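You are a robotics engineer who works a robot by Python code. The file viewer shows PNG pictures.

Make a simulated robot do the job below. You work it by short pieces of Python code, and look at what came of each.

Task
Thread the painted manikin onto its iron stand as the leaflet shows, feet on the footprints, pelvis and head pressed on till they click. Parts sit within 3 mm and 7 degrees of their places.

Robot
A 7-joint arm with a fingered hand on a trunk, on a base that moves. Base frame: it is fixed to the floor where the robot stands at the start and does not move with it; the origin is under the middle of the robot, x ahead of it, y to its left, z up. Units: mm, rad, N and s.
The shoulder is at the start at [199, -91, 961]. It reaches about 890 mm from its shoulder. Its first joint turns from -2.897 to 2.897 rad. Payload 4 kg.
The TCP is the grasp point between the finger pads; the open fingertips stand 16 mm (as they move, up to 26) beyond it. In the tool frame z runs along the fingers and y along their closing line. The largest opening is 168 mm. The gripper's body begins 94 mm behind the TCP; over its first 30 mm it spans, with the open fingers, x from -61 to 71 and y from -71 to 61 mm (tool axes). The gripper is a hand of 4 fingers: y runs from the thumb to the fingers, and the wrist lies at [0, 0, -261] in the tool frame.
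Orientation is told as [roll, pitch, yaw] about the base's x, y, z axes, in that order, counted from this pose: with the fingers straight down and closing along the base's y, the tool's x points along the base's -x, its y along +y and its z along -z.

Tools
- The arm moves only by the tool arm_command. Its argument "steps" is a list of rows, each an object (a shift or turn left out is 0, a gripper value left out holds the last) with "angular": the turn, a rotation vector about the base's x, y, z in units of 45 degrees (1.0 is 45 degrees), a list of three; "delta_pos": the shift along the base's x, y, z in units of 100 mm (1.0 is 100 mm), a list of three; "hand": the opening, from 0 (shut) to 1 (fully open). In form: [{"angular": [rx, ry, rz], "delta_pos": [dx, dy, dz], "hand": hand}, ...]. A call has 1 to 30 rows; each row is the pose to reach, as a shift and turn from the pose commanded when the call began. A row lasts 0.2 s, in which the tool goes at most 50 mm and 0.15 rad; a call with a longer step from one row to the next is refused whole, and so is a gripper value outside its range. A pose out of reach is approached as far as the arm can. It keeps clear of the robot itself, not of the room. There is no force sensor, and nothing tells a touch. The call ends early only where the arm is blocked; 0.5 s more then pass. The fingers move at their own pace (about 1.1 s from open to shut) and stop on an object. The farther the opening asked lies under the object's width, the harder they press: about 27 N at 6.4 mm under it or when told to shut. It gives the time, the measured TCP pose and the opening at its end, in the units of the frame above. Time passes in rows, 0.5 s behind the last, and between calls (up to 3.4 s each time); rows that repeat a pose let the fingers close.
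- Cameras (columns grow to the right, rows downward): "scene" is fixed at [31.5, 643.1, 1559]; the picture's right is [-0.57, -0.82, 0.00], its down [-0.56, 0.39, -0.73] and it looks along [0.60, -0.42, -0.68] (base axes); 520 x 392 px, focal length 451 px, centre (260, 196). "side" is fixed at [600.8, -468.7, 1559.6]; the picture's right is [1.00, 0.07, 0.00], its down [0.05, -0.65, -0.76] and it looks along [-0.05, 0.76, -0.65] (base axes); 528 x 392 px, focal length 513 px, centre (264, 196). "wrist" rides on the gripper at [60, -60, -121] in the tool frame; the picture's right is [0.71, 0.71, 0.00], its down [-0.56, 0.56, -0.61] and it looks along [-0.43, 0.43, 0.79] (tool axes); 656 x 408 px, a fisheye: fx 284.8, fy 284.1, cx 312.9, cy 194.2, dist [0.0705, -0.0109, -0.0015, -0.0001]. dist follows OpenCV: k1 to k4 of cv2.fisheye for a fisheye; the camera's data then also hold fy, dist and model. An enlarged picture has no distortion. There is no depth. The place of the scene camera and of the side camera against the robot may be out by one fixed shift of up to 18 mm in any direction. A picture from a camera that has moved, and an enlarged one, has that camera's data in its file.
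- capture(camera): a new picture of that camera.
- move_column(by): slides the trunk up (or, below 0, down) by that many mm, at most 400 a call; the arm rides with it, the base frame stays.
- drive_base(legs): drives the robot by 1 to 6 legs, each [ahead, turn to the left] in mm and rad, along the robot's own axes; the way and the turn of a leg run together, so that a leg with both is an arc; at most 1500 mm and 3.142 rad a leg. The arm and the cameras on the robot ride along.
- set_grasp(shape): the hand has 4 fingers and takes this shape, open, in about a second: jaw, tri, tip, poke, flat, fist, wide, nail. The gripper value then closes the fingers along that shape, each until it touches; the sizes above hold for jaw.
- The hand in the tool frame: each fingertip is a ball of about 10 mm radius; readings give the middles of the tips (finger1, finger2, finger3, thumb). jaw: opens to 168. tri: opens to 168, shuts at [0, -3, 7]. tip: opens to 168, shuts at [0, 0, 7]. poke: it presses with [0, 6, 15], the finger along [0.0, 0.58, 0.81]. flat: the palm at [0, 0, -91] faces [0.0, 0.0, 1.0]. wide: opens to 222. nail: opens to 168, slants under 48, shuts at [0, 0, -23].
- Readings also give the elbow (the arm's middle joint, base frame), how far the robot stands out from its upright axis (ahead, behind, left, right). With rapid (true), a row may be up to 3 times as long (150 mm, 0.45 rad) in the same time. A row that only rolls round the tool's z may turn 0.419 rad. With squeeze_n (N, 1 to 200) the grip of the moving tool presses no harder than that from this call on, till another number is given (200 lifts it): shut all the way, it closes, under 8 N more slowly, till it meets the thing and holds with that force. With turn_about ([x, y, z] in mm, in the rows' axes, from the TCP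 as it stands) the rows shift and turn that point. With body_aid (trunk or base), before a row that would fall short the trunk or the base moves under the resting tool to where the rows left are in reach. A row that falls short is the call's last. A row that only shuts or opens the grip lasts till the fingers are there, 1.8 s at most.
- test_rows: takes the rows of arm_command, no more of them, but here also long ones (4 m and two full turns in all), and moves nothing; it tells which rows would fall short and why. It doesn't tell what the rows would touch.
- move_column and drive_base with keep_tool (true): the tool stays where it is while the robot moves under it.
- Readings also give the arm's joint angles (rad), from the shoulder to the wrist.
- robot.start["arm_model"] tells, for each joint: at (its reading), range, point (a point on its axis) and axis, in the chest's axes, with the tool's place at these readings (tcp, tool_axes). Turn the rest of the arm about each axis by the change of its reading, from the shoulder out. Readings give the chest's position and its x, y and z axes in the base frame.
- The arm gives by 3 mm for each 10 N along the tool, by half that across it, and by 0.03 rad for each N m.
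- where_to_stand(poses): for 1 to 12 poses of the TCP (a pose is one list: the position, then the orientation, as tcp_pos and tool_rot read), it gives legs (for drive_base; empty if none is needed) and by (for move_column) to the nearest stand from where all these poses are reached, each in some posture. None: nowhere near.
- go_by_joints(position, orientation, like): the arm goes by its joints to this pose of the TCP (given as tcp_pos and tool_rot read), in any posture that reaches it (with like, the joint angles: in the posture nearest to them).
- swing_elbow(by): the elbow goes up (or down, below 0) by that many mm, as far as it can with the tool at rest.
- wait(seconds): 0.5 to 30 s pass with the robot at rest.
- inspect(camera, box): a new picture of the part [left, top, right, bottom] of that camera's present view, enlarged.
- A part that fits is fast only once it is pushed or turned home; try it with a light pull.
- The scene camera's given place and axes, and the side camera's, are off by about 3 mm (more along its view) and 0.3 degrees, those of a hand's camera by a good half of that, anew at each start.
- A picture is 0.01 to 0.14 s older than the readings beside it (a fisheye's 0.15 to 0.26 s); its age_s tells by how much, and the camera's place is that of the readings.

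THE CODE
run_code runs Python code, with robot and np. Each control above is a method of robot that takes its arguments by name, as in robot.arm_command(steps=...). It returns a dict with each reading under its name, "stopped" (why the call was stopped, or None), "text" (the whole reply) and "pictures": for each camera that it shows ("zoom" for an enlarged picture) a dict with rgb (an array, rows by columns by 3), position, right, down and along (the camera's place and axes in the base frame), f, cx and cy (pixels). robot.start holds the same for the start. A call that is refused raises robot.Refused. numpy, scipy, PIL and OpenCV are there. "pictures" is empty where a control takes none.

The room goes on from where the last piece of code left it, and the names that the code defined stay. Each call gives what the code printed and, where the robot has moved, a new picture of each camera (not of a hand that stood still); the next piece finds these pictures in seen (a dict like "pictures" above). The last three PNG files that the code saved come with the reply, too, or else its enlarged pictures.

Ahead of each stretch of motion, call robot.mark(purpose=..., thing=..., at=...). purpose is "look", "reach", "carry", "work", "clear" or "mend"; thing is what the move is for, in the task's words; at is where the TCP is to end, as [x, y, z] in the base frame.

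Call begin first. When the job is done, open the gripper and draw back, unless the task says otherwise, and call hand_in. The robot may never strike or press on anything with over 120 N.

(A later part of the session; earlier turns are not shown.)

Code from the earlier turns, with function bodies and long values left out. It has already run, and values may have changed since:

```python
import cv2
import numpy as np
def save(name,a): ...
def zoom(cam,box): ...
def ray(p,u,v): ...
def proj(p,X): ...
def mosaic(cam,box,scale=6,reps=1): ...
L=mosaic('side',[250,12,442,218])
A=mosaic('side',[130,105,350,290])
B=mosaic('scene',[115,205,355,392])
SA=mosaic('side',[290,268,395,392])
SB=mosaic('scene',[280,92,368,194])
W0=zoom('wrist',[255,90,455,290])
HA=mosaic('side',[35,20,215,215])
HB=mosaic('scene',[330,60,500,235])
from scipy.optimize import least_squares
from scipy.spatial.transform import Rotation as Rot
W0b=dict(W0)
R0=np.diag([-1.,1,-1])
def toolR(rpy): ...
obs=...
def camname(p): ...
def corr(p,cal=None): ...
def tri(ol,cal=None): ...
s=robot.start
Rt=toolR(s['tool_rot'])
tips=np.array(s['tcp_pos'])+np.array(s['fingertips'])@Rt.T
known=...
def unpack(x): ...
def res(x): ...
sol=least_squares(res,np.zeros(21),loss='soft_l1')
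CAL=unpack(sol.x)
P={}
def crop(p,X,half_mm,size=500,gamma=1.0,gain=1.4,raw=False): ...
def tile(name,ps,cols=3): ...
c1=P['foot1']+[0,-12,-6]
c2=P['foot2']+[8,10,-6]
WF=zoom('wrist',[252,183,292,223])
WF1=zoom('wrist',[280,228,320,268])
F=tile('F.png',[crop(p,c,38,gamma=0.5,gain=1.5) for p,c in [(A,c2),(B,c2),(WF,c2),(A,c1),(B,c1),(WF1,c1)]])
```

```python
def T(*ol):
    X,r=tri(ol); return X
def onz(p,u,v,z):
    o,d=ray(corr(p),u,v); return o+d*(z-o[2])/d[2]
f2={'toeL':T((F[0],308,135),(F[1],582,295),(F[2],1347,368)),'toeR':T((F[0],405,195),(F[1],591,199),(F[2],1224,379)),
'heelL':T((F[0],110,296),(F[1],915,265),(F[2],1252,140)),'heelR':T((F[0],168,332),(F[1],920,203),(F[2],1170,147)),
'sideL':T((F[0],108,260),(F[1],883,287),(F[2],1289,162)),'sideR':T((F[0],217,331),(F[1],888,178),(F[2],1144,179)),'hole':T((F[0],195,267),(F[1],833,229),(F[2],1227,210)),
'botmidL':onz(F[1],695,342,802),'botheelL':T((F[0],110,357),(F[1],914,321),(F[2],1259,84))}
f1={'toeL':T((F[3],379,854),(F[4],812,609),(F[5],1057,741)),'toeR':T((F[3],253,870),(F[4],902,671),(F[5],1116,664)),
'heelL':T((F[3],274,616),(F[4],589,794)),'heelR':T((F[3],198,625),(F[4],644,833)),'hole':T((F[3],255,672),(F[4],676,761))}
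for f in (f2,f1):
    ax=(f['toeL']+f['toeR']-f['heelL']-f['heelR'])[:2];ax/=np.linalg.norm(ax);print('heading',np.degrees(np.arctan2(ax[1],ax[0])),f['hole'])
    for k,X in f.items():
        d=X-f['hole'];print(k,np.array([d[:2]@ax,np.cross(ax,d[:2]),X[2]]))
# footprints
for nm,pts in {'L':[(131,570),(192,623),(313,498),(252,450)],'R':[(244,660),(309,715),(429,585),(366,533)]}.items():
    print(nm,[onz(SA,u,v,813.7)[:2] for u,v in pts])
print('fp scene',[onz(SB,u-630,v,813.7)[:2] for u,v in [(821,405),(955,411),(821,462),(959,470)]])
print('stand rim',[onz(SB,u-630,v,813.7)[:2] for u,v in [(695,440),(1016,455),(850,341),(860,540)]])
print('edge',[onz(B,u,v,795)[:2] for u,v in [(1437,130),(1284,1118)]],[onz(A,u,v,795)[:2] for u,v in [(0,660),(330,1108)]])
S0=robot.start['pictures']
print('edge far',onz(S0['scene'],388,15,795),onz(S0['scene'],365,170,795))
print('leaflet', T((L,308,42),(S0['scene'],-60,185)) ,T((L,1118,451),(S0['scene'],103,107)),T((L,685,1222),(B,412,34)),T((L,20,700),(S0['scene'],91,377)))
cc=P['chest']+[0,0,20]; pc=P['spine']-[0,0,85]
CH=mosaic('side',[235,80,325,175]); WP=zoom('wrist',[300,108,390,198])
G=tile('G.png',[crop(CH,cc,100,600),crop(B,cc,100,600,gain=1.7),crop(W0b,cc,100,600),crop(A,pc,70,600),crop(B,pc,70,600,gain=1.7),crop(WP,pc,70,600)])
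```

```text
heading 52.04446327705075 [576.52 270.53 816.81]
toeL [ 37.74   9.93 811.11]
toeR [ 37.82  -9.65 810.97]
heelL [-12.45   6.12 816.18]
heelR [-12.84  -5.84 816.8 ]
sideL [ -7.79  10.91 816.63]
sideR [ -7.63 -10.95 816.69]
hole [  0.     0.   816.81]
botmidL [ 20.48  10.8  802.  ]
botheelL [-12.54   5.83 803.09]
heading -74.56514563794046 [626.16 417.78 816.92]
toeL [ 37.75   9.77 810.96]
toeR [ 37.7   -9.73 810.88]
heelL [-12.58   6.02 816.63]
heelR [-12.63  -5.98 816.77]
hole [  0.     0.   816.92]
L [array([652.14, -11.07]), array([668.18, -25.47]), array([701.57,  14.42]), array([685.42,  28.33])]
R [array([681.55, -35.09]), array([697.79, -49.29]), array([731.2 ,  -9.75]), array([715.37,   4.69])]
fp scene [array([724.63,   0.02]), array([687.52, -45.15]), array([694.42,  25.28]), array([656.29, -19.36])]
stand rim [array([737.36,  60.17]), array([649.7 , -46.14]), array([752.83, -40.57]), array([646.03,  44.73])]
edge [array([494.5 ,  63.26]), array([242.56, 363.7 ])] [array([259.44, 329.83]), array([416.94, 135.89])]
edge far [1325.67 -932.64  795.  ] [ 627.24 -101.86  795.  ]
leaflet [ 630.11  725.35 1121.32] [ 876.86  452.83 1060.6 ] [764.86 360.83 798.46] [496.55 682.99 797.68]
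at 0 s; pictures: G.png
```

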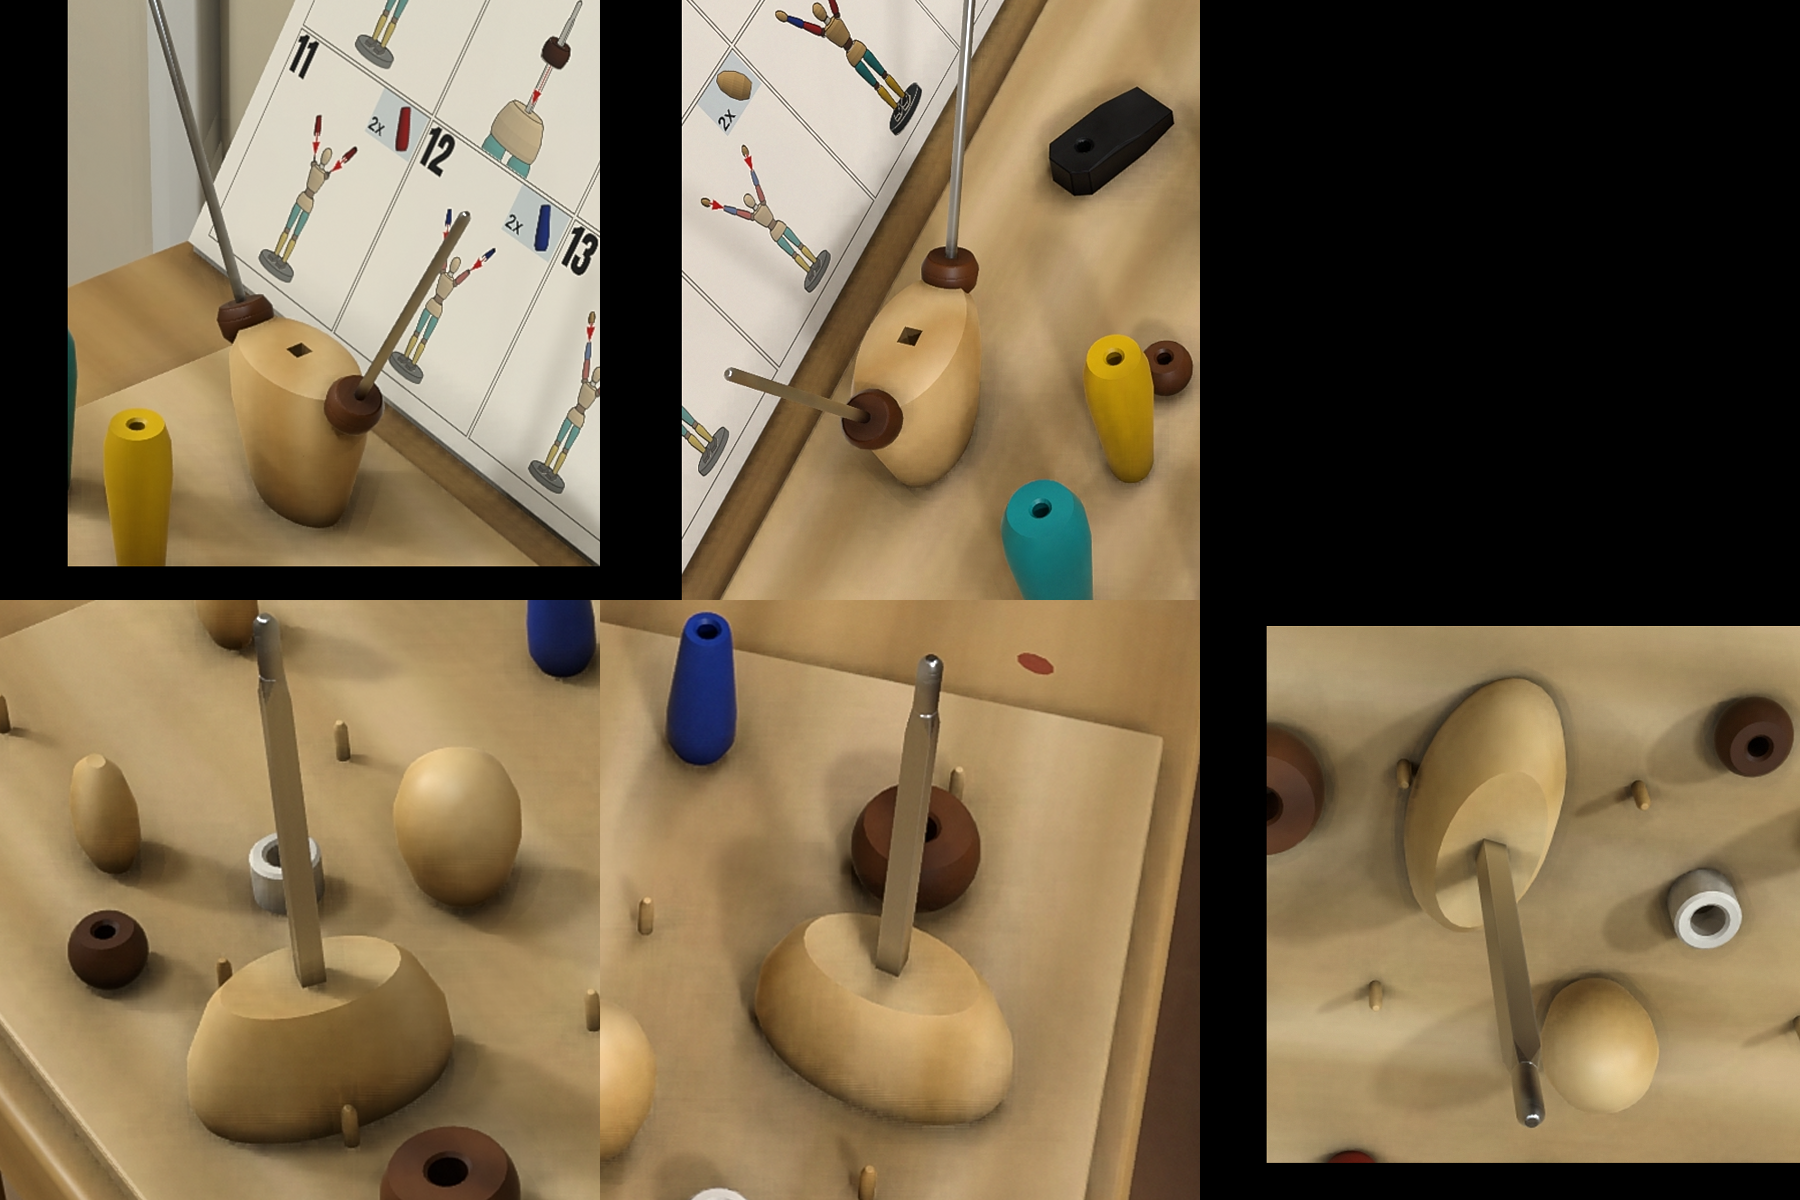

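```python
AM=robot.start['arm_model']; q0=np.array(AM['at']); PT=np.array(AM['point']); AX=np.array(AM['axis']); RG=np.array(AM['range'])
print(np.array(AM['tool_axes']))
def fk(q,all=False):
    R=np.eye(3);t=np.zeros(3);pts=[]
    for i in range(7):
        pts.append(R@PT[i]+t)
        Ri=Rot.from_rotvec(AX[i]*(q[i]-q0[i])).as_matrix()
        t=t+R@(PT[i]-Ri@PT[i]);R=R@Ri
    out=(R@np.array(AM['tcp'])+t,R@np.array(AM['tool_axes']).T)
    return out+(np.array(pts),) if all else out
def Rz(a): return Rot.from_euler('z',a,degrees=True).as_matrix()
def ik(X,R,base,zc,qi=None,w=0.5):
    Rb=Rz(base[2]);Xc=Rb.T@(np.array(X)-[base[0],base[1],zc]);Rc=Rb.T@R
    qi=q0 if qi is None else qi
    def f(q):
        x,r=fk(q);return np.r_[x-Xc,200*Rot.from_matrix(r@Rc.T).as_rotvec(),w*(q-qi)]
    s=least_squares(f,np.clip(qi,RG[:,0]+.06,RG[:,1]-.06),bounds=(RG[:,0]+.05,RG[:,1]-.05))
    return s.x,np.linalg.norm(s.fun[:6])
def rpy(R): return Rot.from_matrix(R@R0).as_euler('xyz')
def Rdown(yaw,tilt=0,toward=0):
    # hand's top leans by tilt (deg) toward azimuth 'toward'
    a=np.radians(toward);ax=np.array([-np.sin(a),np.cos(a),0])
    return Rot.from_rotvec(ax*np.radians(tilt)).as_matrix()@Rz(yaw)@R0
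C=(P['rodLbot']+P['rodRbot'])/2; lat=np.array([np.cos(np.radians(-39.3)),np.sin(np.radians(-39.3)),0])
poses={'chestpick':([548,521,850],Rdown(-6)),'foot1':([630,404,819],Rdown(60,4,-70)),'foot2':([585,281,819],Rdown(97)),'teal1':([459,518,865],Rdown(6)),'knee2':([350,298,819],Rdown(6)),'blue2':([512,239,845],Rdown(6)),
'legs':([715,-12,930],Rdown(6)),'chest':([700,0,1185],Rdown(6)),
'armR':(np.array([700,0,1240])+lat*112,Rdown(6,30,-39.3)),'armL':(np.array([700,0,1240])-lat*112,Rdown(6,30,140.7)),
'armR2':(np.array([700,0,1150])+lat*60,Rdown(6,30,-39.3)),'armL2':(np.array([700,0,1150])-lat*60,Rdown(6,30,140.7))}
pl=lambda ks:[list(map(float,np.r_[poses[k][0],rpy(poses[k][1])])) for k in ks]
print(robot.where_to_stand(poses=pl(list(poses)))['text'])
print(robot.where_to_stand(poses=pl(list(poses)[:8]))['text'])
nn=np.array([.767,.642]);tt=np.array([-.642,.767])
for n_,t_,h in [(80,-150,0),(80,-220,0),(80,-220,40),(80,-280,40),(110,-250,40),(110,-300,40)]:
    b=np.r_[nn*n_+tt*t_,h]
    print(n_,t_,b,{k:round(ik(X,R,b,1100,np.array([0,0,.5,1.2,0,1.5,0]))[1]) for k,(X,R) in poses.items()})
a=zoom('scene',[400,230,520,392]);b=zoom('side',[0,200,150,392]);c=zoom('wrist',[200,0,500,110])
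```

```text
[[-1.  0.  0.]
 [ 0.  1.  0.]
 [ 0.  0. -1.]]
legs: None
by: None
legs: [[150.0, 0.0], [0.0, 0.524]]
by: 0.0
80 -150 [157.66 -63.69   0.  ] {'chestpick': 0, 'foot1': 0, 'foot2': 9, 'teal1': 0, 'knee2': 0, 'blue2': 0, 'legs': 0, 'chest': 0, 'armR': 97, 'armL': 10, 'armR2': 45, 'armL2': 26}
80 -220 [ 202.6  -117.38    0.  ] {'chestpick': 0, 'foot1': 0, 'foot2': 11, 'teal1': 0, 'knee2': 0, 'blue2': 0, 'legs': 0, 'chest': 0, 'armR': 84, 'armL': 10, 'armR2': 34, 'armL2': 28}
80 -220 [ 202.6  -117.38   40.  ] {'chestpick': 0, 'foot1': 0, 'foot2': 0, 'teal1': 0, 'knee2': 0, 'blue2': 0, 'legs': 0, 'chest': 0, 'armR': 88, 'armL': 10, 'armR2': 89, 'armL2': 27}
80 -280 [ 241.12 -163.4    40.  ] {'chestpick': 0, 'foot1': 0, 'foot2': 0, 'teal1': 0, 'knee2': 0, 'blue2': 0, 'legs': 0, 'chest': 0, 'armR': 78, 'armL': 10, 'armR2': 77, 'armL2': 28}
110 -250 [ 244.87 -121.13   40.  ] {'chestpick': 0, 'foot1': 0, 'foot2': 0, 'teal1': 0, 'knee2': 0, 'blue2': 0, 'legs': 0, 'chest': 0, 'armR': 79, 'armL': 8, 'armR2': 28, 'armL2': 28}
110 -300 [ 276.97 -159.48   40.  ] {'chestpick': 0, 'foot1': 0, 'foot2': 0, 'teal1': 0, 'knee2': 0, 'blue2': 0, 'legs': 0, 'chest': 0, 'armR': 72, 'armL': 9, 'armR2': 71, 'armL2': 28}
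at 0 s; pictures: scene, wrist, side, 073_zoom.png, 074_zoom.png, 075_zoom.png
```

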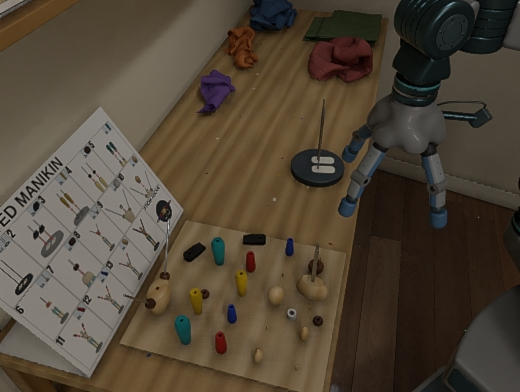

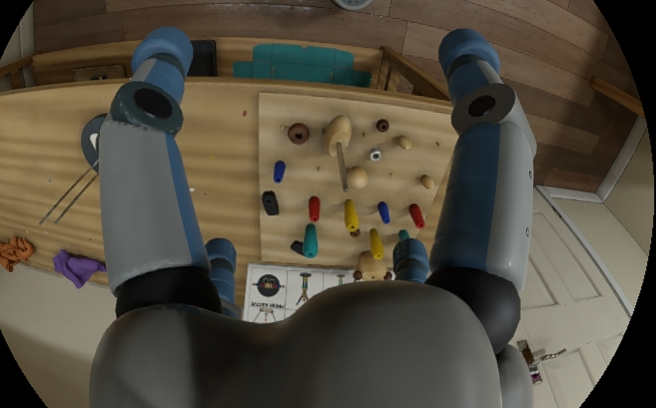

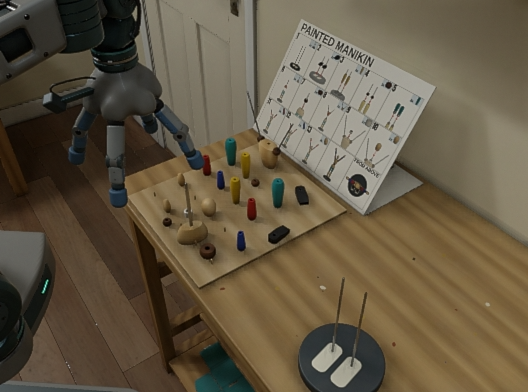

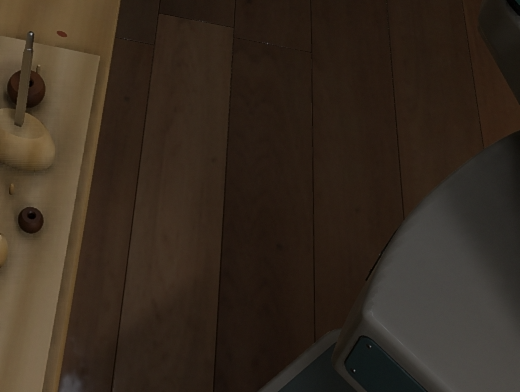

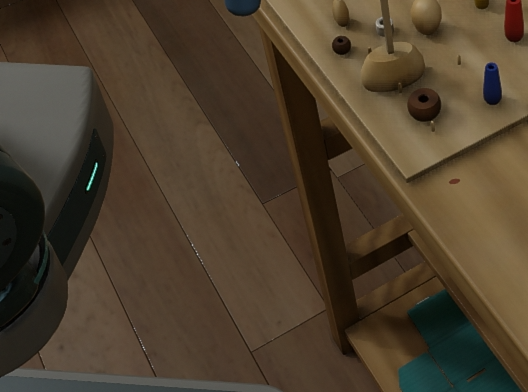

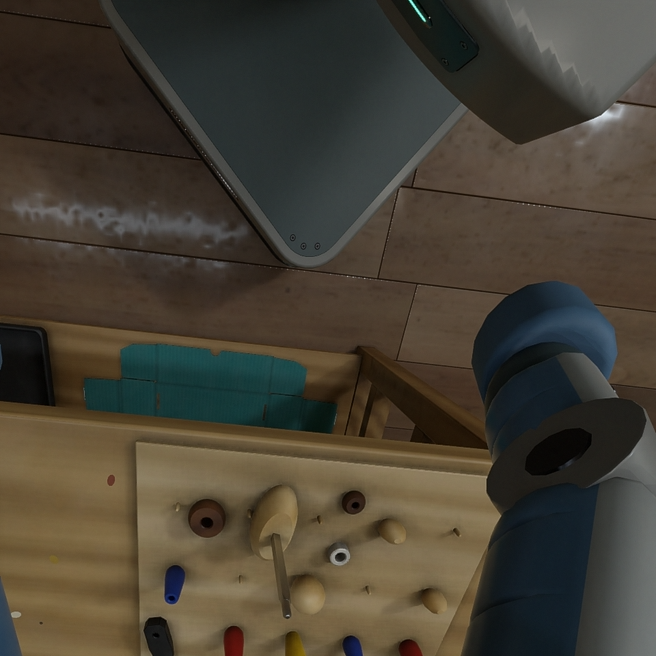

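```python
print('base corner',tri([(c,303,266),(a,337,331)]),tri([(c,303,266),(b,278,390)]))
print('shelf corner',tri([(c,362,347),(b,346,328)]), 'leg foot',onz(b,345,353,0))
for z in (200,250,300): print(z,[onz(c,u,v,z)[:2] for u,v in [(122,45),(280,258),(330,255),(462,112)]])
print('chest front',tri([(c,520,143),(b,92,68)]),tri([(a,365,303),(b,92,68)]))
shA=T((G[0],361,396),(G[1],953,256)); tipA=T((G[0],465,214),(B,324,81))
shB=T((G[0],239,298),(G[1],866,418))
CH2=mosaic('side',[225,60,315,130])
print(shA,tipA,shB)
d=tipA-shA;print(np.linalg.norm(d),np.degrees(np.arccos(d[2]/np.linalg.norm(d))),np.degrees(np.arctan2(d[1],d[0])), np.degrees(np.arctan2(*(shA-shB)[1::-1])),np.linalg.norm(shA-shB),(shA+shB)/2)
import time
def fkfast(Q):
    N=len(Q);R=np.tile(np.eye(3),(N,1,1));t=np.zeros((N,3));pts=[];axs=[]
    for i in range(7):
        pts.append(R@PT[i]+t);axs.append(R@AX[i])
        Ri=Rot.from_rotvec(AX[i][None]*(Q[:,i]-q0[i])[:,None]).as_matrix()
        t=t+np.einsum('nij,nj->ni',R,PT[i]-Ri@PT[i]);R=R@Ri
    return R@np.array(AM['tcp'])+t,R@np.array(AM['tool_axes']).T,np.stack(pts,1),np.stack(axs,1)
def ikm(Xc,Rc,n=24,it=60,margin=0.04,seed=0,Q=None):
    rng=np.random.default_rng(seed);lo,hi=RG[:,0]+margin,RG[:,1]-margin
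    if Q is None:
        Q=rng.uniform([-2,-2,0,.3,-1.2,.8,-2.5],[2,2,1.2,1.8,1.2,2,2.5],(n,7))
    for k in range(it):
        x,r,p,ax=fkfast(Q)
        e=np.c_[Xc-x,200*Rot.from_matrix(Rc@r.transpose(0,2,1)).as_rotvec()]
        J=np.concatenate([np.cross(ax,x[:,None]-p),200*ax],2).transpose(0,2,1)
        g=np.einsum('nij,ni->nj',J,e)
        J=J*~(((Q<=lo)&(g<0))|((Q>=hi)&(g>0)))[:,None,:]
        dq=np.einsum('nij,ni->nj',J,np.linalg.solve(J@J.transpose(0,2,1)+300*np.eye(6),e[...,None])[...,0])
        dq*=np.minimum(1,0.4/np.maximum(np.abs(dq).max(1),1e-9))[:,None]
        Q=np.clip(Q+dq,lo,hi)
    E=np.linalg.norm(e,axis=1);return Q,E
def reach(X,R,base,zc=1100,**k):
    Rb=Rz(base[2]);Q,E=ikm(Rb.T@(np.array(X)-[base[0],base[1],zc]),Rb.T@R,**k);i=E.argmin();return E[i],Q[i]
t0=time.time()
for t_ in (-150,-300,-450,-600,-750):
    bb=np.r_[nn*110+tt*t_,40]
    for sgn,az in((1,-39.3),(-1,140.7)):
        print(t_,sgn,[round(reach(np.array([700,0,1228])+sgn*lat*105,Rdown(6,tl,az),bb)[0]) for tl in (0,10,15,20,25,30)])
print(time.time()-t0)
```

```text
base corner (array([220.6 , 137.5 , 717.23]), array([-49.72, -15.56,   1.83,  49.72,  15.56,  -1.83])) (array([236.37, 191.07, 304.03]), array([-5.86, -3.23,  0.08,  5.86,  3.23, -0.08]))
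shelf corner (array([235.56, 406.68,  85.06]), array([ 8.29,  4.5 ,  0.64, -8.29, -4.5 , -0.64])) leg foot [230.6  417.52   0.  ]
200 [array([ 254.33, -154.82]), array([255.17, 169.79]), array([194.4 , 224.78]), array([-40.59, 228.28])]
250 [array([ 256.78, -141.8 ]), array([257.58, 166.53]), array([199.86, 218.76]), array([-23.35, 222.09])]
300 [array([ 259.23, -128.78]), array([259.99, 163.27]), array([205.31, 212.74]), array([ -6.11, 215.9 ])]
chest front (array([175.55, 166.65, 894.66]), array([-8.76, -3.31,  2.7 ,  8.76,  3.31, -2.7 ])) (array([148.87, 187.62, 871.82]), array([ 0.68,  0.35, -0.12, -0.68, -0.35,  0.12]))
[569.97 494.48 865.82] [602.18 455.04 963.81] [525.57 547.61 866.88]
110.43101848531667 27.460174455548838 -50.7676777543763 -50.11090003886263 69.24778354070433 [547.77 521.05 866.35]
-150 1 [11, 37, 50, 64, 77, 92]
-150 -1 [0, 0, 0, 0, 0, 0]
-300 1 [0, 12, 24, 36, 51, 66]
-300 -1 [0, 0, 0, 0, 0, 1]
-450 1 [0, 0, 7, 18, 31, 48]
-450 -1 [0, 0, 0, 0, 11, 24]
-600 1 [0, 0, 0, 0, 11, 24]
-600 -1 [0, 1, 11, 22, 36, 51]
-750 1 [0, 0, 0, 0, 0, 6]
-750 -1 [4, 24, 37, 49, 63, 76]
4.235579967498779
at 0 s; pictures: 078_zoom.png, 079_zoom.png, 080_zoom.png
```

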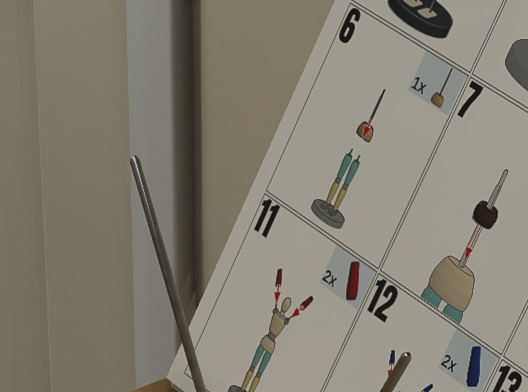

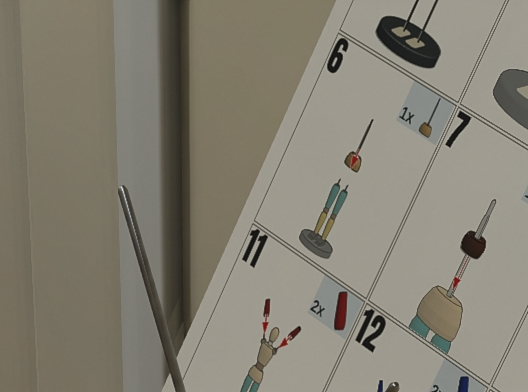

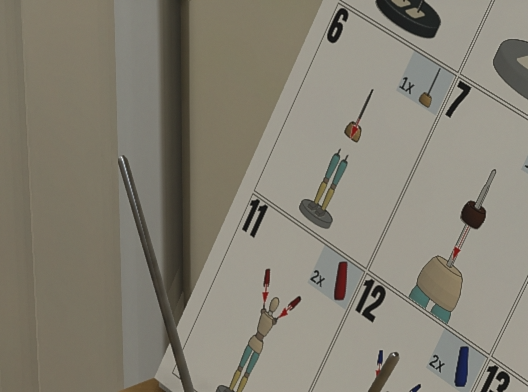

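```python
def emu(X,R,base):
    Rb=Rz(base[2]); return Rb.T@(np.array(X,float)-[base[0],base[1],0])+[0,3.9,0],Rb.T@R
def wts(ps,base):
    l=[]
    for X,R in ps:
        x,r=emu(X,R,base); l.append(list(map(float,np.r_[x,rpy(r)])))
    r=robot.where_to_stand(poses=l); return r['legs'],r['by']
poses['armR']=(np.array([700,0,1228])+lat*103,Rdown(6,28,-39.3));poses['armL']=(np.array([700,0,1228])-lat*103,Rdown(6,28,140.7))
poses['armR2']=(np.array([700,0,1125])+lat*50,Rdown(6,28,-39.3));poses['armL2']=(np.array([700,0,1125])-lat*50,Rdown(6,28,140.7))
poses['hand1']=([354,431,830],Rdown(6));poses['red2']=([525,331,840],Rdown(6));poses['hand2']=([341,340,830],Rdown(6))
for n_,t_,h in [(145,-170,-50),(145,-240,-50),(145,-640,-50),(145,-700,-50),(145,-760,-50)]:
    bb=np.r_[nn*n_+tt*t_,h];print(n_,t_,bb)
    for k,(X,R) in poses.items():
        if t_<-600 and k not in('armR','armR2','blue2','red2','hand2'): continue
        if t_>-600 and k in('armR','armR2'): continue
        e,q=reach(X,R,bb);print('  ',k,round(e),q,wts([(X,R)],bb))
```

```text
145 -170 [220.36 -37.3  -50.  ]
   chestpick 0 [-2.68  0.88  1.33  0.42  0.    1.39 -0.53] ([[0.0, -1.107], [-335.4, 0.0], [0.0, 1.107]], 0.0)
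   foot1 0 [-1.45 -0.41  0.82  1.51 -0.08  0.76 -1.57] ([[0.0, -0.983], [-270.4, 0.0], [0.0, 0.983]], 0.0)
   foot2 0 [-1.24 -0.69  0.55  2.03  0.    0.55 -2.2 ] ([[0.0, -1.107], [-167.7, 0.0], [0.0, 1.107]], 0.0)
   teal1 0 [-2.71  0.91  1.47  0.1  -1.26  1.57  0.51] ([[0.0, -0.785], [-318.2, 0.0], [0.0, 0.785]], 0.0)
   knee2 0 [-2.82  0.97  0.38  2.37  0.    0.39 -0.7 ] ([[-150.0, 0.0]], 0.0)
   blue2 0 [ 0.23 -2.31  0.97  1.12  0.    1.05 -0.47] ([[0.0, -1.571], [-75.0, 0.0], [0.0, 1.571]], 0.0)
   legs 0 [-0.79 -0.37  0.12  2.19  0.    0.84 -1.39] ([[0.0, -1.571], [-75.0, 0.0], [0.0, 1.571]], 0.0)
   chest 0 [-0.47 -0.88  0.05  1.35 -0.    1.75 -1.2 ] ([[0.0, -1.571], [-225.0, 0.0], [0.0, 2.094]], 0.0)
   armL 6 [-1.46  0.23 -0.25  1.52 -1.43  1.97  0.05] ([[0.0, -1.374], [-382.4, 0.0], [0.0, 1.374]], 0.0)
   armL2 0 [-1.21 -0.77 -0.27  2.03  1.43  1.09 -1.95] ([[0.0, -1.107], [-167.7, 0.0], [0.0, 1.107]], 0.0)
   hand1 0 [-0.92 -1.66  1.04  1.05  0.    1.05  0.03] ([[0.0, -0.321], [-237.2, 0.0], [0.0, 0.321]], 0.0)
   red2 0 [-0.73 -1.49  0.78  1.5   0.    0.86 -0.33] ([[0.0, -1.107], [-167.7, 0.0], [0.0, 1.107]], 0.0)
   hand2 0 [-0.66 -1.96  0.85  1.41  0.    0.88  0.07] ([[-225.0, 0.0]], 0.0)
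145 -240 [265.3  -90.99 -50.  ]
   chestpick 0 [-1.68 -0.53  1.41  0.27  0.    1.46 -0.13] ([[0.0, -0.927], [-375.0, 0.0], [0.0, 0.927]], 0.0)
   foot1 0 [-1.54 -0.45  0.89  1.39 -0.07  0.81 -1.45] ([[0.0, -0.983], [-270.4, 0.0], [0.0, 0.983]], 0.0)
   foot2 0 [ 2.82  1.92  1.22  0.75  0.    1.17 -2.6 ] ([[0.0, -1.107], [-167.7, 0.0], [0.0, 1.107]], 0.0)
   teal1 0 [-2.09 -0.16  0.96  1.07  0.    1.11 -0.3 ] ([[0.0, -0.644], [-375.0, 0.0], [0.0, 0.644]], 0.0)
   knee2 0 [-1.86 -0.74  0.44  2.26  0.    0.45  0.05] ([[0.0, -0.785], [-106.1, 0.0], [0.0, 1.047]], 0.0)
   blue2 0 [-0.55 -1.78  0.71  1.61  0.    0.82 -0.22] ([[0.0, -0.785], [-106.1, 0.0], [0.0, 0.785]], 0.0)
   legs 0 [ 0.69 -2.32  1.23  0.34  1.21  1.57 -2.13] ([[0.0, -1.571], [-75.0, 0.0], [0.0, 1.571]], 0.0)
   chest 0 [-1.47  0.43 -0.19  1.6  -0.    1.73 -1.51] ([[0.0, -1.374], [-382.4, 0.0], [0.0, 1.374]], 0.0)
   armL 7 [-1.89  0.66 -0.22  1.49 -1.43  1.97  0.05] ([[0.0, -1.19], [-403.9, 0.0], [0.0, 1.19]], 0.0)
   armL2 0 [-1.68 -0.28 -0.31  2.06  1.43  1.09 -1.96] ([[0.0, -0.785], [-212.1, 0.0], [0.0, 0.785]], 0.0)
   hand1 0 [-2.03 -0.46  0.7   1.7   0.    0.74 -0.06] ([[0.0, -0.244], [-309.2, 0.0], [0.0, 0.244]], 0.0)
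   red2 0 [-0.86 -1.47  0.86  1.35  0.    0.93 -0.22] ([[0.0, -0.785], [-212.1, 0.0], [0.0, 0.785]], 0.0)
   hand2 0 [-2.79  0.63  0.48  2.11  0.    0.55 -0.39] ([[-300.0, 0.0]], 0.0)
145 -640 [ 522.1  -397.79  -50.  ]
   blue2 0 [-1.97 -0.7   1.3   0.5   0.    1.34  0.12] ([[0.0, -0.166], [-456.2, 0.0], [0.0, 0.166]], 0.0)
   armR 10 [-1.   -1.22  0.24  0.98  1.32  1.97 -1.56] ([[0.0, -1.429], [-530.3, 0.0], [0.0, 1.429]], 0.0)
   armR2 0 [-1.68  0.15 -0.02  1.78 -1.43  1.09  0.36] ([[0.0, -1.19], [-403.9, 0.0], [0.0, 1.19]], 0.0)
   red2 39 [-2.71  0.3   1.53  0.07 -0.04  1.41 -0.09] ([[0.0, -0.278], [-546.0, 0.0], [0.0, 0.278]], 0.0)
   hand2 63 [-2.72  0.    1.3   0.57  0.    1.1   0.17] ([[0.0, -0.141], [-530.3, 0.0], [0.0, 0.403]], 0.0)
145 -700 [ 560.62 -443.81  -50.  ]
   blue2 9 [-2.56  0.    1.42  0.26  0.    1.42  0.01] ([[0.0, -0.141], [-530.3, 0.0], [0.0, 0.141]], 0.0)
   armR 5 [-1.14 -1.19  0.3   0.88  1.33  1.97 -1.47] ([[0.0, -1.293], [-546.0, 0.0], [0.0, 1.293]], 0.0)
   armR2 0 [-2.02  0.46  0.05  1.71 -1.43  1.09  0.39] ([[0.0, -1.03], [-437.3, 0.0], [0.0, 1.03]], 0.0)
   red2 68 [-2.54 -0.01  1.26  0.62  0.09  1.04 -0.08] ([[0.0, -0.464], [-503.1, 0.0], [0.0, 0.726]], 0.0)
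   hand2 96 [-2.47 -0.37  1.57  0.07  0.07  1.14  0.22] ([[-750.0, 0.0]], 0.0)
145 -760 [ 599.13 -489.83  -50.  ]
   blue2 45 [-2.6   0.    1.29  0.53  0.    1.21  0.06] ([[0.0, -0.321], [-474.3, 0.0], [0.0, 0.583]], 0.0)
   armR 1 [-1.31 -1.09  0.37  0.78  1.31  1.97 -1.37] ([[0.0, -1.166], [-571.2, 0.0], [0.0, 1.166]], 0.0)
   armR2 0 [-2.3   0.68  0.17  1.55 -1.43  1.08  0.46] ([[0.0, -0.644], [-375.0, 0.0], [0.0, 0.906]], 0.0)
   red2 102 [-2.57  0.    1.28  0.58  0.    0.99  0.02] ([[0.0, -0.218], [-691.5, 0.0], [0.0, 0.218]], 0.0)
   hand2 131 [-2.54 -0.31  1.6   0.07  0.06  0.98  0.24] ([[0.0, -0.124], [-604.7, 0.0], [0.0, 0.648]], 0.0)
at 0 s; pictures: scene, wrist, side
```

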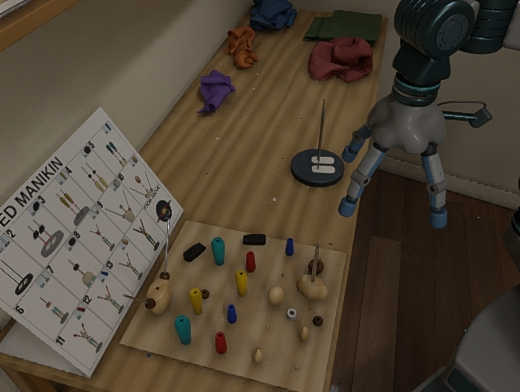

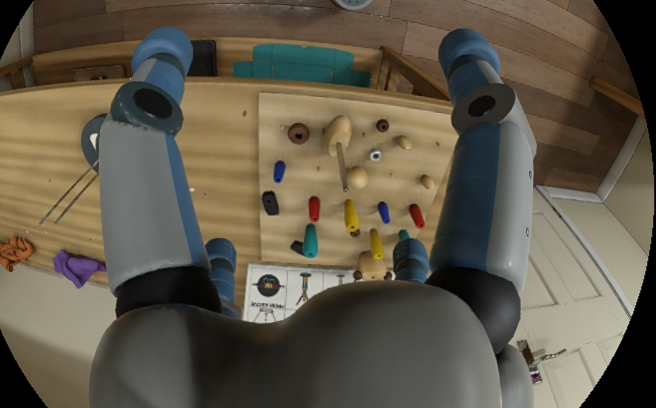

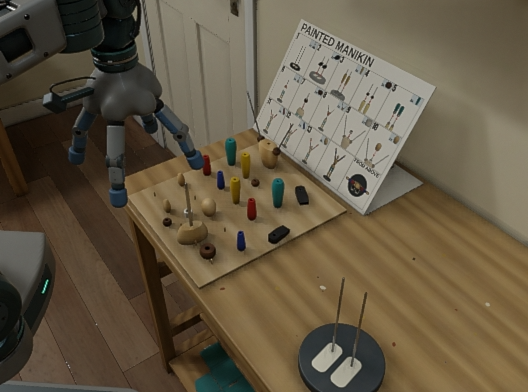

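```python
cmdX=np.array(robot.start['tcp_pos'],float);cmdR=Rdown(0)
def row(X,R,hand=None,X0=None,R0_=None):
    X0=cmdX if X0 is None else X0;R0_=cmdR if R0_ is None else R0_
    d={'delta_pos':[float(v) for v in (np.array(X)-X0)/100],'angular':[float(v) for v in Rot.from_matrix(R@R0_.T).as_rotvec()/(np.pi/4)]}
    if hand is not None:d['hand']=float(hand)
    return d
for X in ([299,395,930],[100,500,900],[500,300,900],[600,0,900],[700,0,900],[750,0,850],[550,-300,900],[500,0,1180],[600,0,1180],[600,-200,1180],[450,250,1180]):
    r=robot.test_rows(steps=[row(X,Rdown(0))]);print(X,r['text'],{k:v for k,v in r.items() if k not in('text','pictures')} if X[0]==299 else '');print()
```

```text
[299, 395, 930] every row is in reach
fingertips at the last pose, as now bent (base frame): [[206.0, 395.0, 923.0], [299.0, 488.0, 923.0], [392.0, 395.0, 923.0], [299.0, 302.0, 923.0]] {'stopped': None, 'every row is in reach': '', 'fingertips at the last pose, as now bent (base frame)': [[206.0, 395.0, 923.0], [299.0, 488.0, 923.0], [392.0, 395.0, 923.0], [299.0, 302.0, 923.0]]}

[100, 500, 900] every row is in reach
fingertips at the last pose, as now bent (base frame): [[7.0, 500.0, 893.0], [100.0, 593.0, 893.0], [193.0, 500.0, 893.0], [100.0, 407.0, 893.0]] 

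[500, 300, 900] every row is in reach
fingertips at the last pose, as now bent (base frame): [[407.0, 300.0, 893.0], [500.0, 393.0, 893.0], [593.0, 300.0, 893.0], [500.0, 207.0, 893.0]] 

[600, 0, 900] every row is in reach
fingertips at the last pose, as now bent (base frame): [[507.0, 0.0, 893.0], [600.0, 93.0, 893.0], [693.0, 0.0, 893.0], [600.0, -93.0, 893.0]] 

[700, 0, 900] every row is in reach
fingertips at the last pose, as now bent (base frame): [[607.0, 0.0, 893.0], [700.0, 93.0, 893.0], [793.0, 0.0, 893.0], [700.0, -93.0, 893.0]] 

[750, 0, 850] every row is in reach
fingertips at the last pose, as now bent (base frame): [[657.0, 0.0, 843.0], [750.0, 93.0, 843.0], [843.0, 0.0, 843.0], [750.0, -93.0, 843.0]] 

[550, -300, 900] every row is in reach
fingertips at the last pose, as now bent (base frame): [[457.0, -300.0, 893.0], [550.0, -207.0, 893.0], [643.0, -300.0, 893.0], [550.0, -393.0, 893.0]] 

[500, 0, 1180] every row is in reach
fingertips at the last pose, as now bent (base frame): [[407.0, 0.0, 1173.0], [500.0, 93.0, 1173.0], [593.0, 0.0, 1173.0], [500.0, -93.0, 1173.0]] 

[600, 0, 1180] would fall short: row 1 (row 1: joint 6 at its end (1 is at the shoulder); short by 19.0 mm and 0.0 rad; the last pose is in reach with the trunk moved by 50.0 mm; with body_aid the robot looks for a place from which the rows are in reach)
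fingertips at the last pose, as now bent (base frame): [[507.0, 0.0, 1173.0], [600.0, 93.0, 1173.0], [693.0, 0.0, 1173.0], [600.0, -93.0, 1173.0]] 

[600, -200, 1180] would fall short: row 1 (row 1: joint 6 at its end (1 is at the shoulder); short by 54.0 mm and 0.0 rad; the last pose is in reach with the trunk moved by 50.0 mm; with body_aid the robot looks for a place from which the rows are in reach)
fingertips at the last pose, as now bent (base frame): [[507.0, -200.0, 1173.0], [600.0, -107.0, 1173.0], [693.0, -200.0, 1173.0], [600.0, -293.0, 1173.0]] 

[450, 250, 1180] every row is in reach
fingertips at the last pose, as now bent (base frame): [[357.0, 250.0, 1173.0], [450.0, 343.0, 1173.0], [543.0, 250.0, 1173.0], [450.0, 157.0, 1173.0]]
at 0 s; pictures: scene, wrist, side
```

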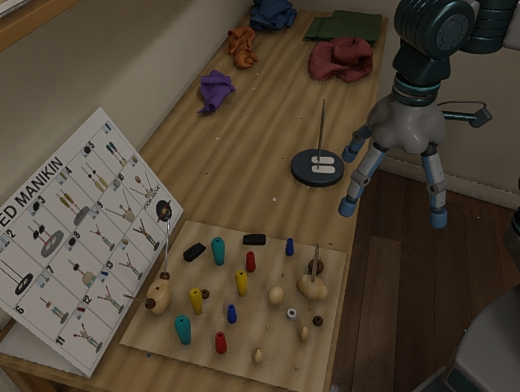

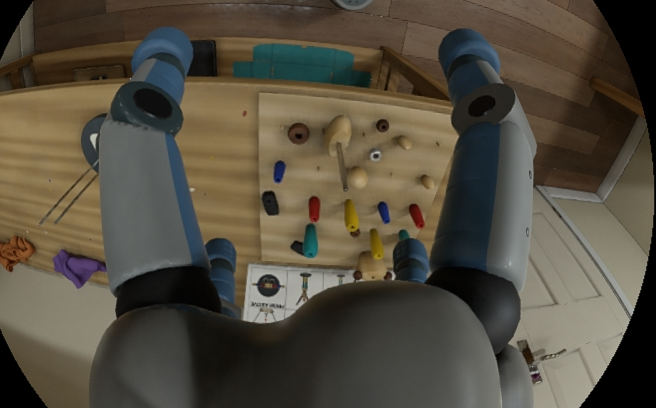

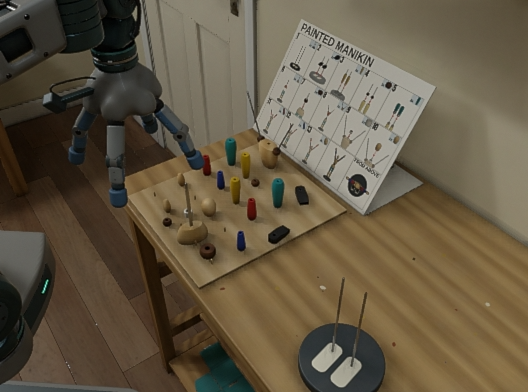

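```python
def tr(seq,base,dz=60):
    rows=[]
    for X,R in seq:
        x,r=emu(X,R,base);rows.append(row(x-[0,0,dz],r))
    return robot.test_rows(steps=rows)['text'].split('\n')[0][:170]
for n_,t_,h in [(145,-170,-50),(130,-200,40),(130,-120,40)]:
    bb=np.r_[nn*n_+tt*t_,h];print(n_,t_,bb)
    for k,(X,R) in poses.items():
        if k in('armR','armR2'): continue
        print('  ',k,tr([([520,150,1050],Rdown(6)),(X,R)],bb))
for n_,t_,h in [(145,-760,-50),(145,-850,-50),(130,-760,40)]:
    bb=np.r_[nn*n_+tt*t_,h];print(n_,t_,bb)
    for k in('armR','armR2'):
        print('  ',k,tr([([700,-250,1150],Rdown(6)),poses[k]],bb))
```

```text
145 -170 [220.36 -37.3  -50.  ]
   chestpick every row is in reach
   foot1 every row is in reach
   foot2 every row is in reach
   teal1 every row is in reach
   knee2 every row is in reach
   blue2 every row is in reach
   legs every row is in reach
   chest every row is in reach
   armL every row is in reach
   armL2 every row is in reach
   hand1 every row is in reach
   red2 every row is in reach
   hand2 every row is in reach
130 -200 [228.11 -69.94  40.  ]
   chestpick every row is in reach
   foot1 every row is in reach
   foot2 every row is in reach
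   teal1 every row is in reach
   knee2 every row is in reach
   blue2 every row is in reach
   legs every row is in reach
   chest every row is in reach
   armL would fall short: row 2 (row 2: joint 6 at its end (1 is at the shoulder); short by 40.0 mm and 0.087 rad; another posture of the arm reaches the last pose; with body_aid
   armL2 would fall short: row 2 (row 2: joint 5, 6 at its end (1 is at the shoulder); short by 14.0 mm and 0.035 rad; another posture of the arm reaches the last pose; with body_
   hand1 every row is in reach
   red2 every row is in reach
   hand2 every row is in reach
130 -120 [176.75  -8.58  40.  ]
   chestpick every row is in reach
   foot1 every row is in reach
   foot2 every row is in reach
   teal1 every row is in reach
   knee2 every row is in reach
   blue2 every row is in reach
   legs every row is in reach
   chest every row is in reach
   armL would fall short: row 2 (row 2: joint 5 at its end (1 is at the shoulder); short by 125.0 mm and 0.279 rad; another posture of the arm reaches the last pose; with body_ai
   armL2 every row is in reach
   hand1 every row is in reach
   red2 every row is in reach
   hand2 every row is in reach
145 -760 [ 599.13 -489.83  -50.  ]
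   armR would fall short: row 1, 2 (row 1: the arm would meet the robot's body; short by 174.0 mm and 0.349 rad; another posture of the arm reaches the last pose; with body_aid t
   armR2 would fall short: row 1, 2 (row 1: the arm would meet the robot's body; short by 174.0 mm and 0.349 rad; another posture of the arm reaches the last pose; with body_aid t
145 -850 [ 656.92 -558.86  -50.  ]
   armR would fall short: row 1, 2 (row 1: the arm would meet the robot's body; short by 271.0 mm and 0.454 rad; another posture of the arm reaches the last pose; with body_aid t
   armR2 would fall short: row 1, 2 (row 1: the arm would meet the robot's body; short by 271.0 mm and 0.454 rad; another posture of the arm reaches the last pose; with body_aid t
130 -760 [ 587.63 -499.46   40.  ]
   armR every row is in reach
   armR2 would fall short: row 2 (row 2: the arm would meet the robot's body; short by 172.0 mm and 0.384 rad; another posture of the arm reaches the last pose; with body_aid the
at 0 s; pictures: scene, wrist, side
```

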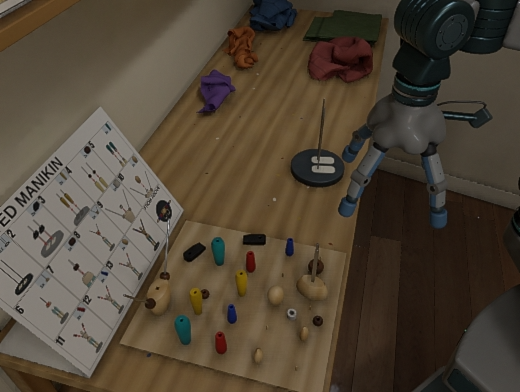

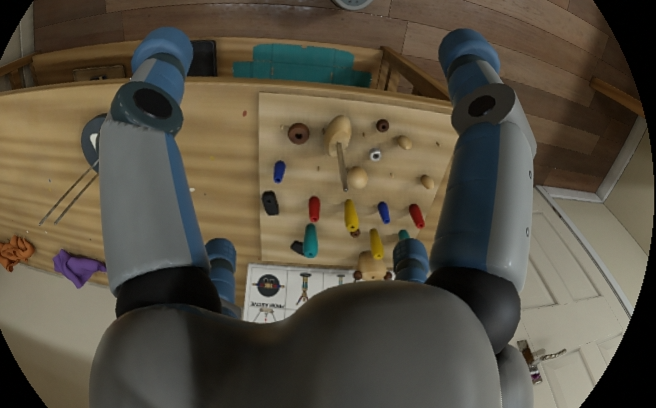

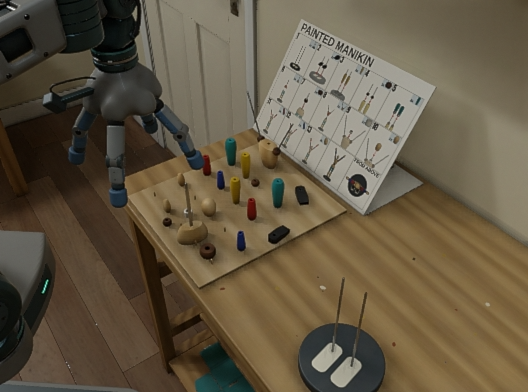

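```python
for n_,t_,h in [(135,-700,-50),(135,-780,-50),(135,-860,-50)]:
    bb=np.r_[nn*n_+tt*t_,h];print(n_,t_,bb)
    mid=np.r_[bb[:2]+nn*450-tt*100,1150]
    print('  ',tr([(mid,Rdown(6)),poses['armR'],poses['armR2']],bb))
    print('  ',tr([(mid,Rdown(6)),(poses['armR'][0],Rdown(6,22,-39.3))],bb))
def simdrive(legs,b=(0.1,3.9,-0.005)):
    x,y,h=b;mx=0
    for a_,t_ in legs:
        for i in range(50):
            h+=t_/100;x+=a_/50*np.cos(h);y+=a_/50*np.sin(h);h+=t_/100
            cs=np.array([[228,195],[-228,195]])@np.array([[np.cos(h),np.sin(h)],[-np.sin(h),np.cos(h)]])+[x,y]
            mx=max(mx,(cs@nn).max()+30)
    return np.array([x,y,np.degrees(h),np.array([x,y])@nn,np.array([x,y])@tt,mx])
for legs in ([[85,0],[170,-0.868]],[[60,0],[160,-0.52],[25,-0.348]],[[70,0],[150,-0.52],[20,-0.348]]): print(legs,simdrive(legs))
```

```text
135 -700 [ 552.95 -450.23  -50.  ]
   would fall short: row 2 (row 2: joint 6 at its end (1 is at the shoulder); short by 6.0 mm and 0.017 rad; another posture of the arm reaches the last pose; with body_aid 
   every row is in reach
135 -780 [ 604.3  -511.59  -50.  ]
   every row is in reach
   every row is in reach
135 -860 [ 655.66 -572.95  -50.  ]
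   every row is in reach
   every row is in reach
[[85, 0], [170, -0.868]] [ 234.2   -66.53  -50.02  136.91 -201.39  423.6 ]
[[60, 0], [160, -0.52], [25, -0.348]] [ 231.82  -53.84  -50.02  143.24 -190.13  431.79]
[[70, 0], [150, -0.52], [20, -0.348]] [ 228.47  -48.1   -50.02  144.36 -183.57  434.4 ]
at 0 s; pictures: scene, wrist, side
```

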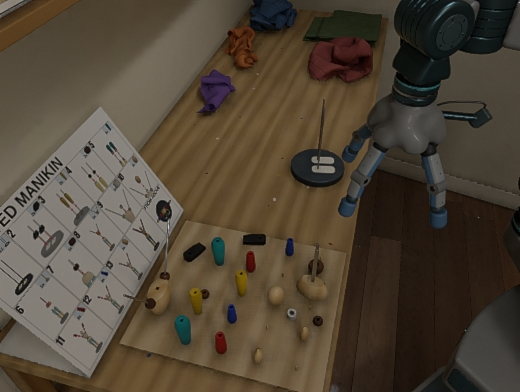

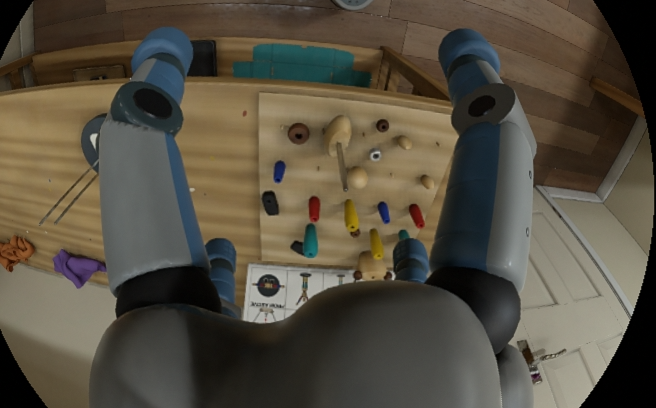

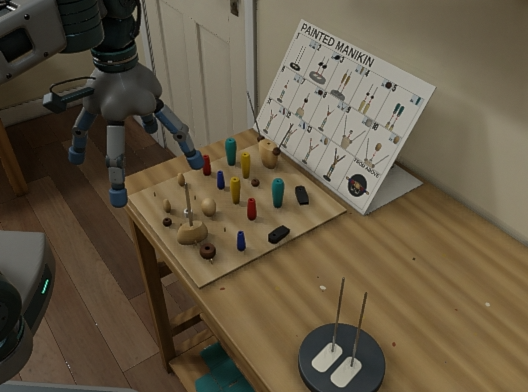

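```python
WR0=zoom('wrist',[25,180,85,240]); start=robot.start
def show(r):
    print({k:r[k] for k in ('stopped','time_s','tcp_pos','tool_rot','width','fingertips','joint angles','robot x, y, heading','chest position') if k in r})
robot.mark(purpose='reach',thing='foot',at=[590,-230,1140])
r=robot.move_column(by=60);show(r)
r=robot.drive_base(legs=[[80,0],[165,-0.868]]);show(r);print(r['text'])
```

```text
{'stopped': None, 'time_s': 1.2, 'tcp_pos': [362.3, 165.6, 1139.5], 'tool_rot': [-0.001, -0.002, -0.001], 'width': 167.9, 'fingertips': [[93.6, 0.1, 7.4], [0.2, 92.7, 6.6], [-93.5, 0.1, 7.4], [0.0, -92.2, 6.9]], 'joint angles': [0.539, -1.44, -0.077, 1.642, -0.424, 1.576, -0.244], 'robot x, y, heading': [0.1, 3.9, -0.005], 'chest position': [0.1, 0.9, 1097.9]}
{'stopped': None, 'time_s': 4.7, 'tcp_pos': [577.1, -244.9, 1139.3], 'tool_rot': [-0.003, -0.002, -0.894], 'width': 167.9, 'fingertips': [[93.6, 0.1, 7.4], [0.2, 92.7, 6.6], [-93.5, 0.1, 7.4], [0.0, -92.2, 6.9]], 'joint angles': [0.51, -1.419, -0.099, 1.663, -0.386, 1.576, -0.276], 'robot x, y, heading': [220.9, -67.3, -0.892], 'chest position': [220.5, -67.1, 1097.8]}
time_s: 4.7
tcp_pos: [577.1, -244.9, 1139.3]
tool_rot: [-0.003, -0.002, -0.894]
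width: 167.9
shape: jaw
fingertips: [[93.6, 0.1, 7.4], [0.2, 92.7, 6.6], [-93.5, 0.1, 7.4], [0.0, -92.2, 6.9]]
joint angles: [0.51, -1.419, -0.099, 1.663, -0.386, 1.576, -0.276]
elbow: [296.5, -276.3, 1361.7]
trunk travel left (down, up): [-582.0, 8.0]
robot x, y, heading: [220.9, -67.3, -0.892]
stands out: [467.0, 262.0, 270.0, 267.0]
chest position: [220.5, -67.1, 1097.8]
chest axes: [[0.6273, -0.7788, 0.0001], [0.7788, 0.6273, -0.0002], [0.0001, 0.0002, 1.0]]
at 5 s; pictures: scene, wrist, side, 188_zoom.png
```

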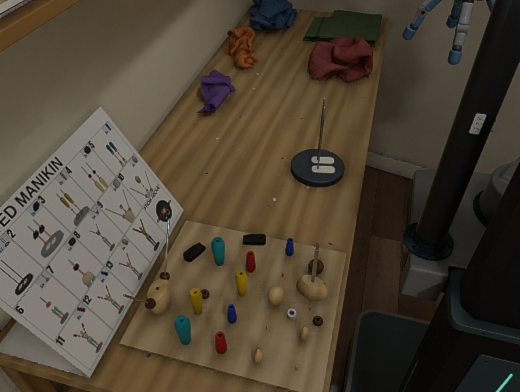

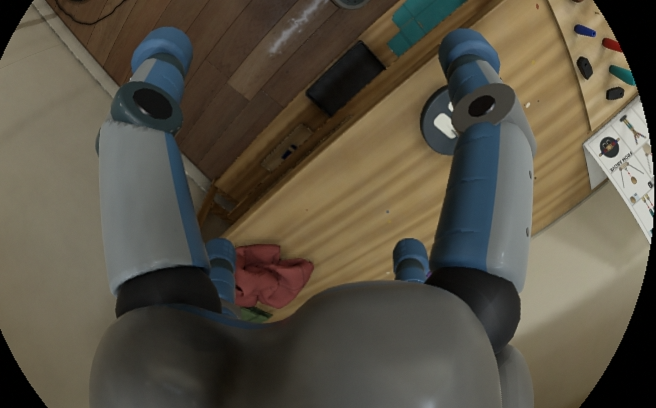

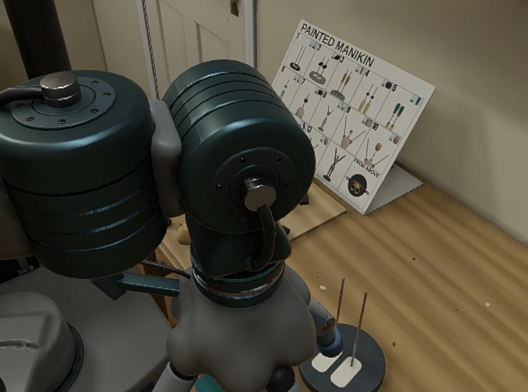

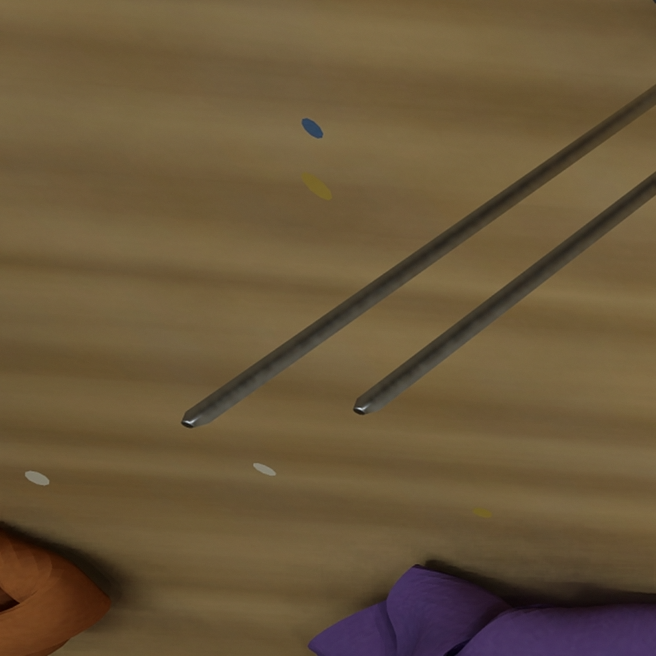

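```python
cur=r
def pose(r): return np.array(r['tcp_pos'],float),toolR(r['tool_rot'])
X0_,Rt0=pose(start)
def onplane(p,u,v,n,d,X=X0_,R=Rt0):
    o,dd=ray(corr(p),u,v);o=R.T@(o-X);dd=R.T@dd;n=np.array(n,float)
    return o+dd*(d-o@n)/(dd@n)
def tf(Xw,X=X0_,R=Rt0): return R.T@(Xw-X)
print('f1 knuckle',onplane(HA,259,676,[0,1,0],-12),onplane(HB,614,773,[0,1,0],12))
print('f3 knuckle',onplane(HA,867,698,[0,1,0],-12),onplane(HB,158,461,[0,1,0],12))
print('f2 knuckle',onplane(HB,213,729,[1,0,0],12))
print('f1 base',onplane(HB,590,538,[0,1,0],0),'f3 base',onplane(HA,732,510,[0,1,0],0))
print('f1 dip',tf(T((HA,266,775),(HB,640,885))),'cap',tf(T((HA,253,812),(HB,649,952))))
print('camera box',tf(T((HA,118,497),(HB,905,348))))
# draw circles of radius 57 and the tips
outs=[]
for p in (HA,HB):
    im=np.clip(p['rgb']*1.7,0,255).astype(np.uint8).copy();q=corr(p)
    for z,rad in ((-95,57),(-120,57),(-145,57),(-145,45),(-165,34)):
        a_=np.linspace(0,2*np.pi,90);pts=X0_+np.c_[rad*np.cos(a_),rad*np.sin(a_),z+0*a_]@Rt0.T
        cv2.polylines(im,[proj(q,pts).astype(np.int32)],True,(255,255,0) if rad==57 else (255,0,0),1)
    for t_ in tips:
        uv=proj(q,t_)[0];cv2.circle(im,tuple(int(v) for v in uv),int(9.6*p['f']/((t_-q['position'])@q['along'])),(255,0,0),1)
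    outs.append(im)
o=np.zeros((1170,2100,3));o[:,:1080]=outs[0];o[:1050,1080:]=outs[1];save('H.png',o)
W1=zoom('wrist',[415,80,475,160]); W1b=zoom('wrist',[560,15,640,110])
o=np.zeros((max(W1['rgb'].shape[0],W1b['rgb'].shape[0]),W1['rgb'].shape[1]+W1b['rgb'].shape[1],3));o[:W1['rgb'].shape[0],:W1['rgb'].shape[1]]=W1['rgb'];o[:W1b['rgb'].shape[0],W1['rgb'].shape[1]:]=W1b['rgb'];save('W1.png',o*1.5);print(W1['rgb'].shape)
print(proj(corr(WR0),[P['rodLtop'],P['rodRtop']]))
```

```text
f1 knuckle [ 75.56 -12.   -46.41] [ 76.87  12.   -46.11]
f3 knuckle [-76.86 -12.   -47.66] [-76.1   12.   -46.49]
f2 knuckle [ 12.    78.94 -47.32]
f1 base [ 45.79   0.   -90.69] f3 base [-46.55   0.   -91.82]
f1 dip [86.04 -1.65 -8.66] cap [94.66  1.    5.72]
camera box [  67.79  -67.02 -129.29]
(656, 656, 3)
[[362.98 408.41]
 [192.16 421.82]]
at 5 s; pictures: W1.png
```

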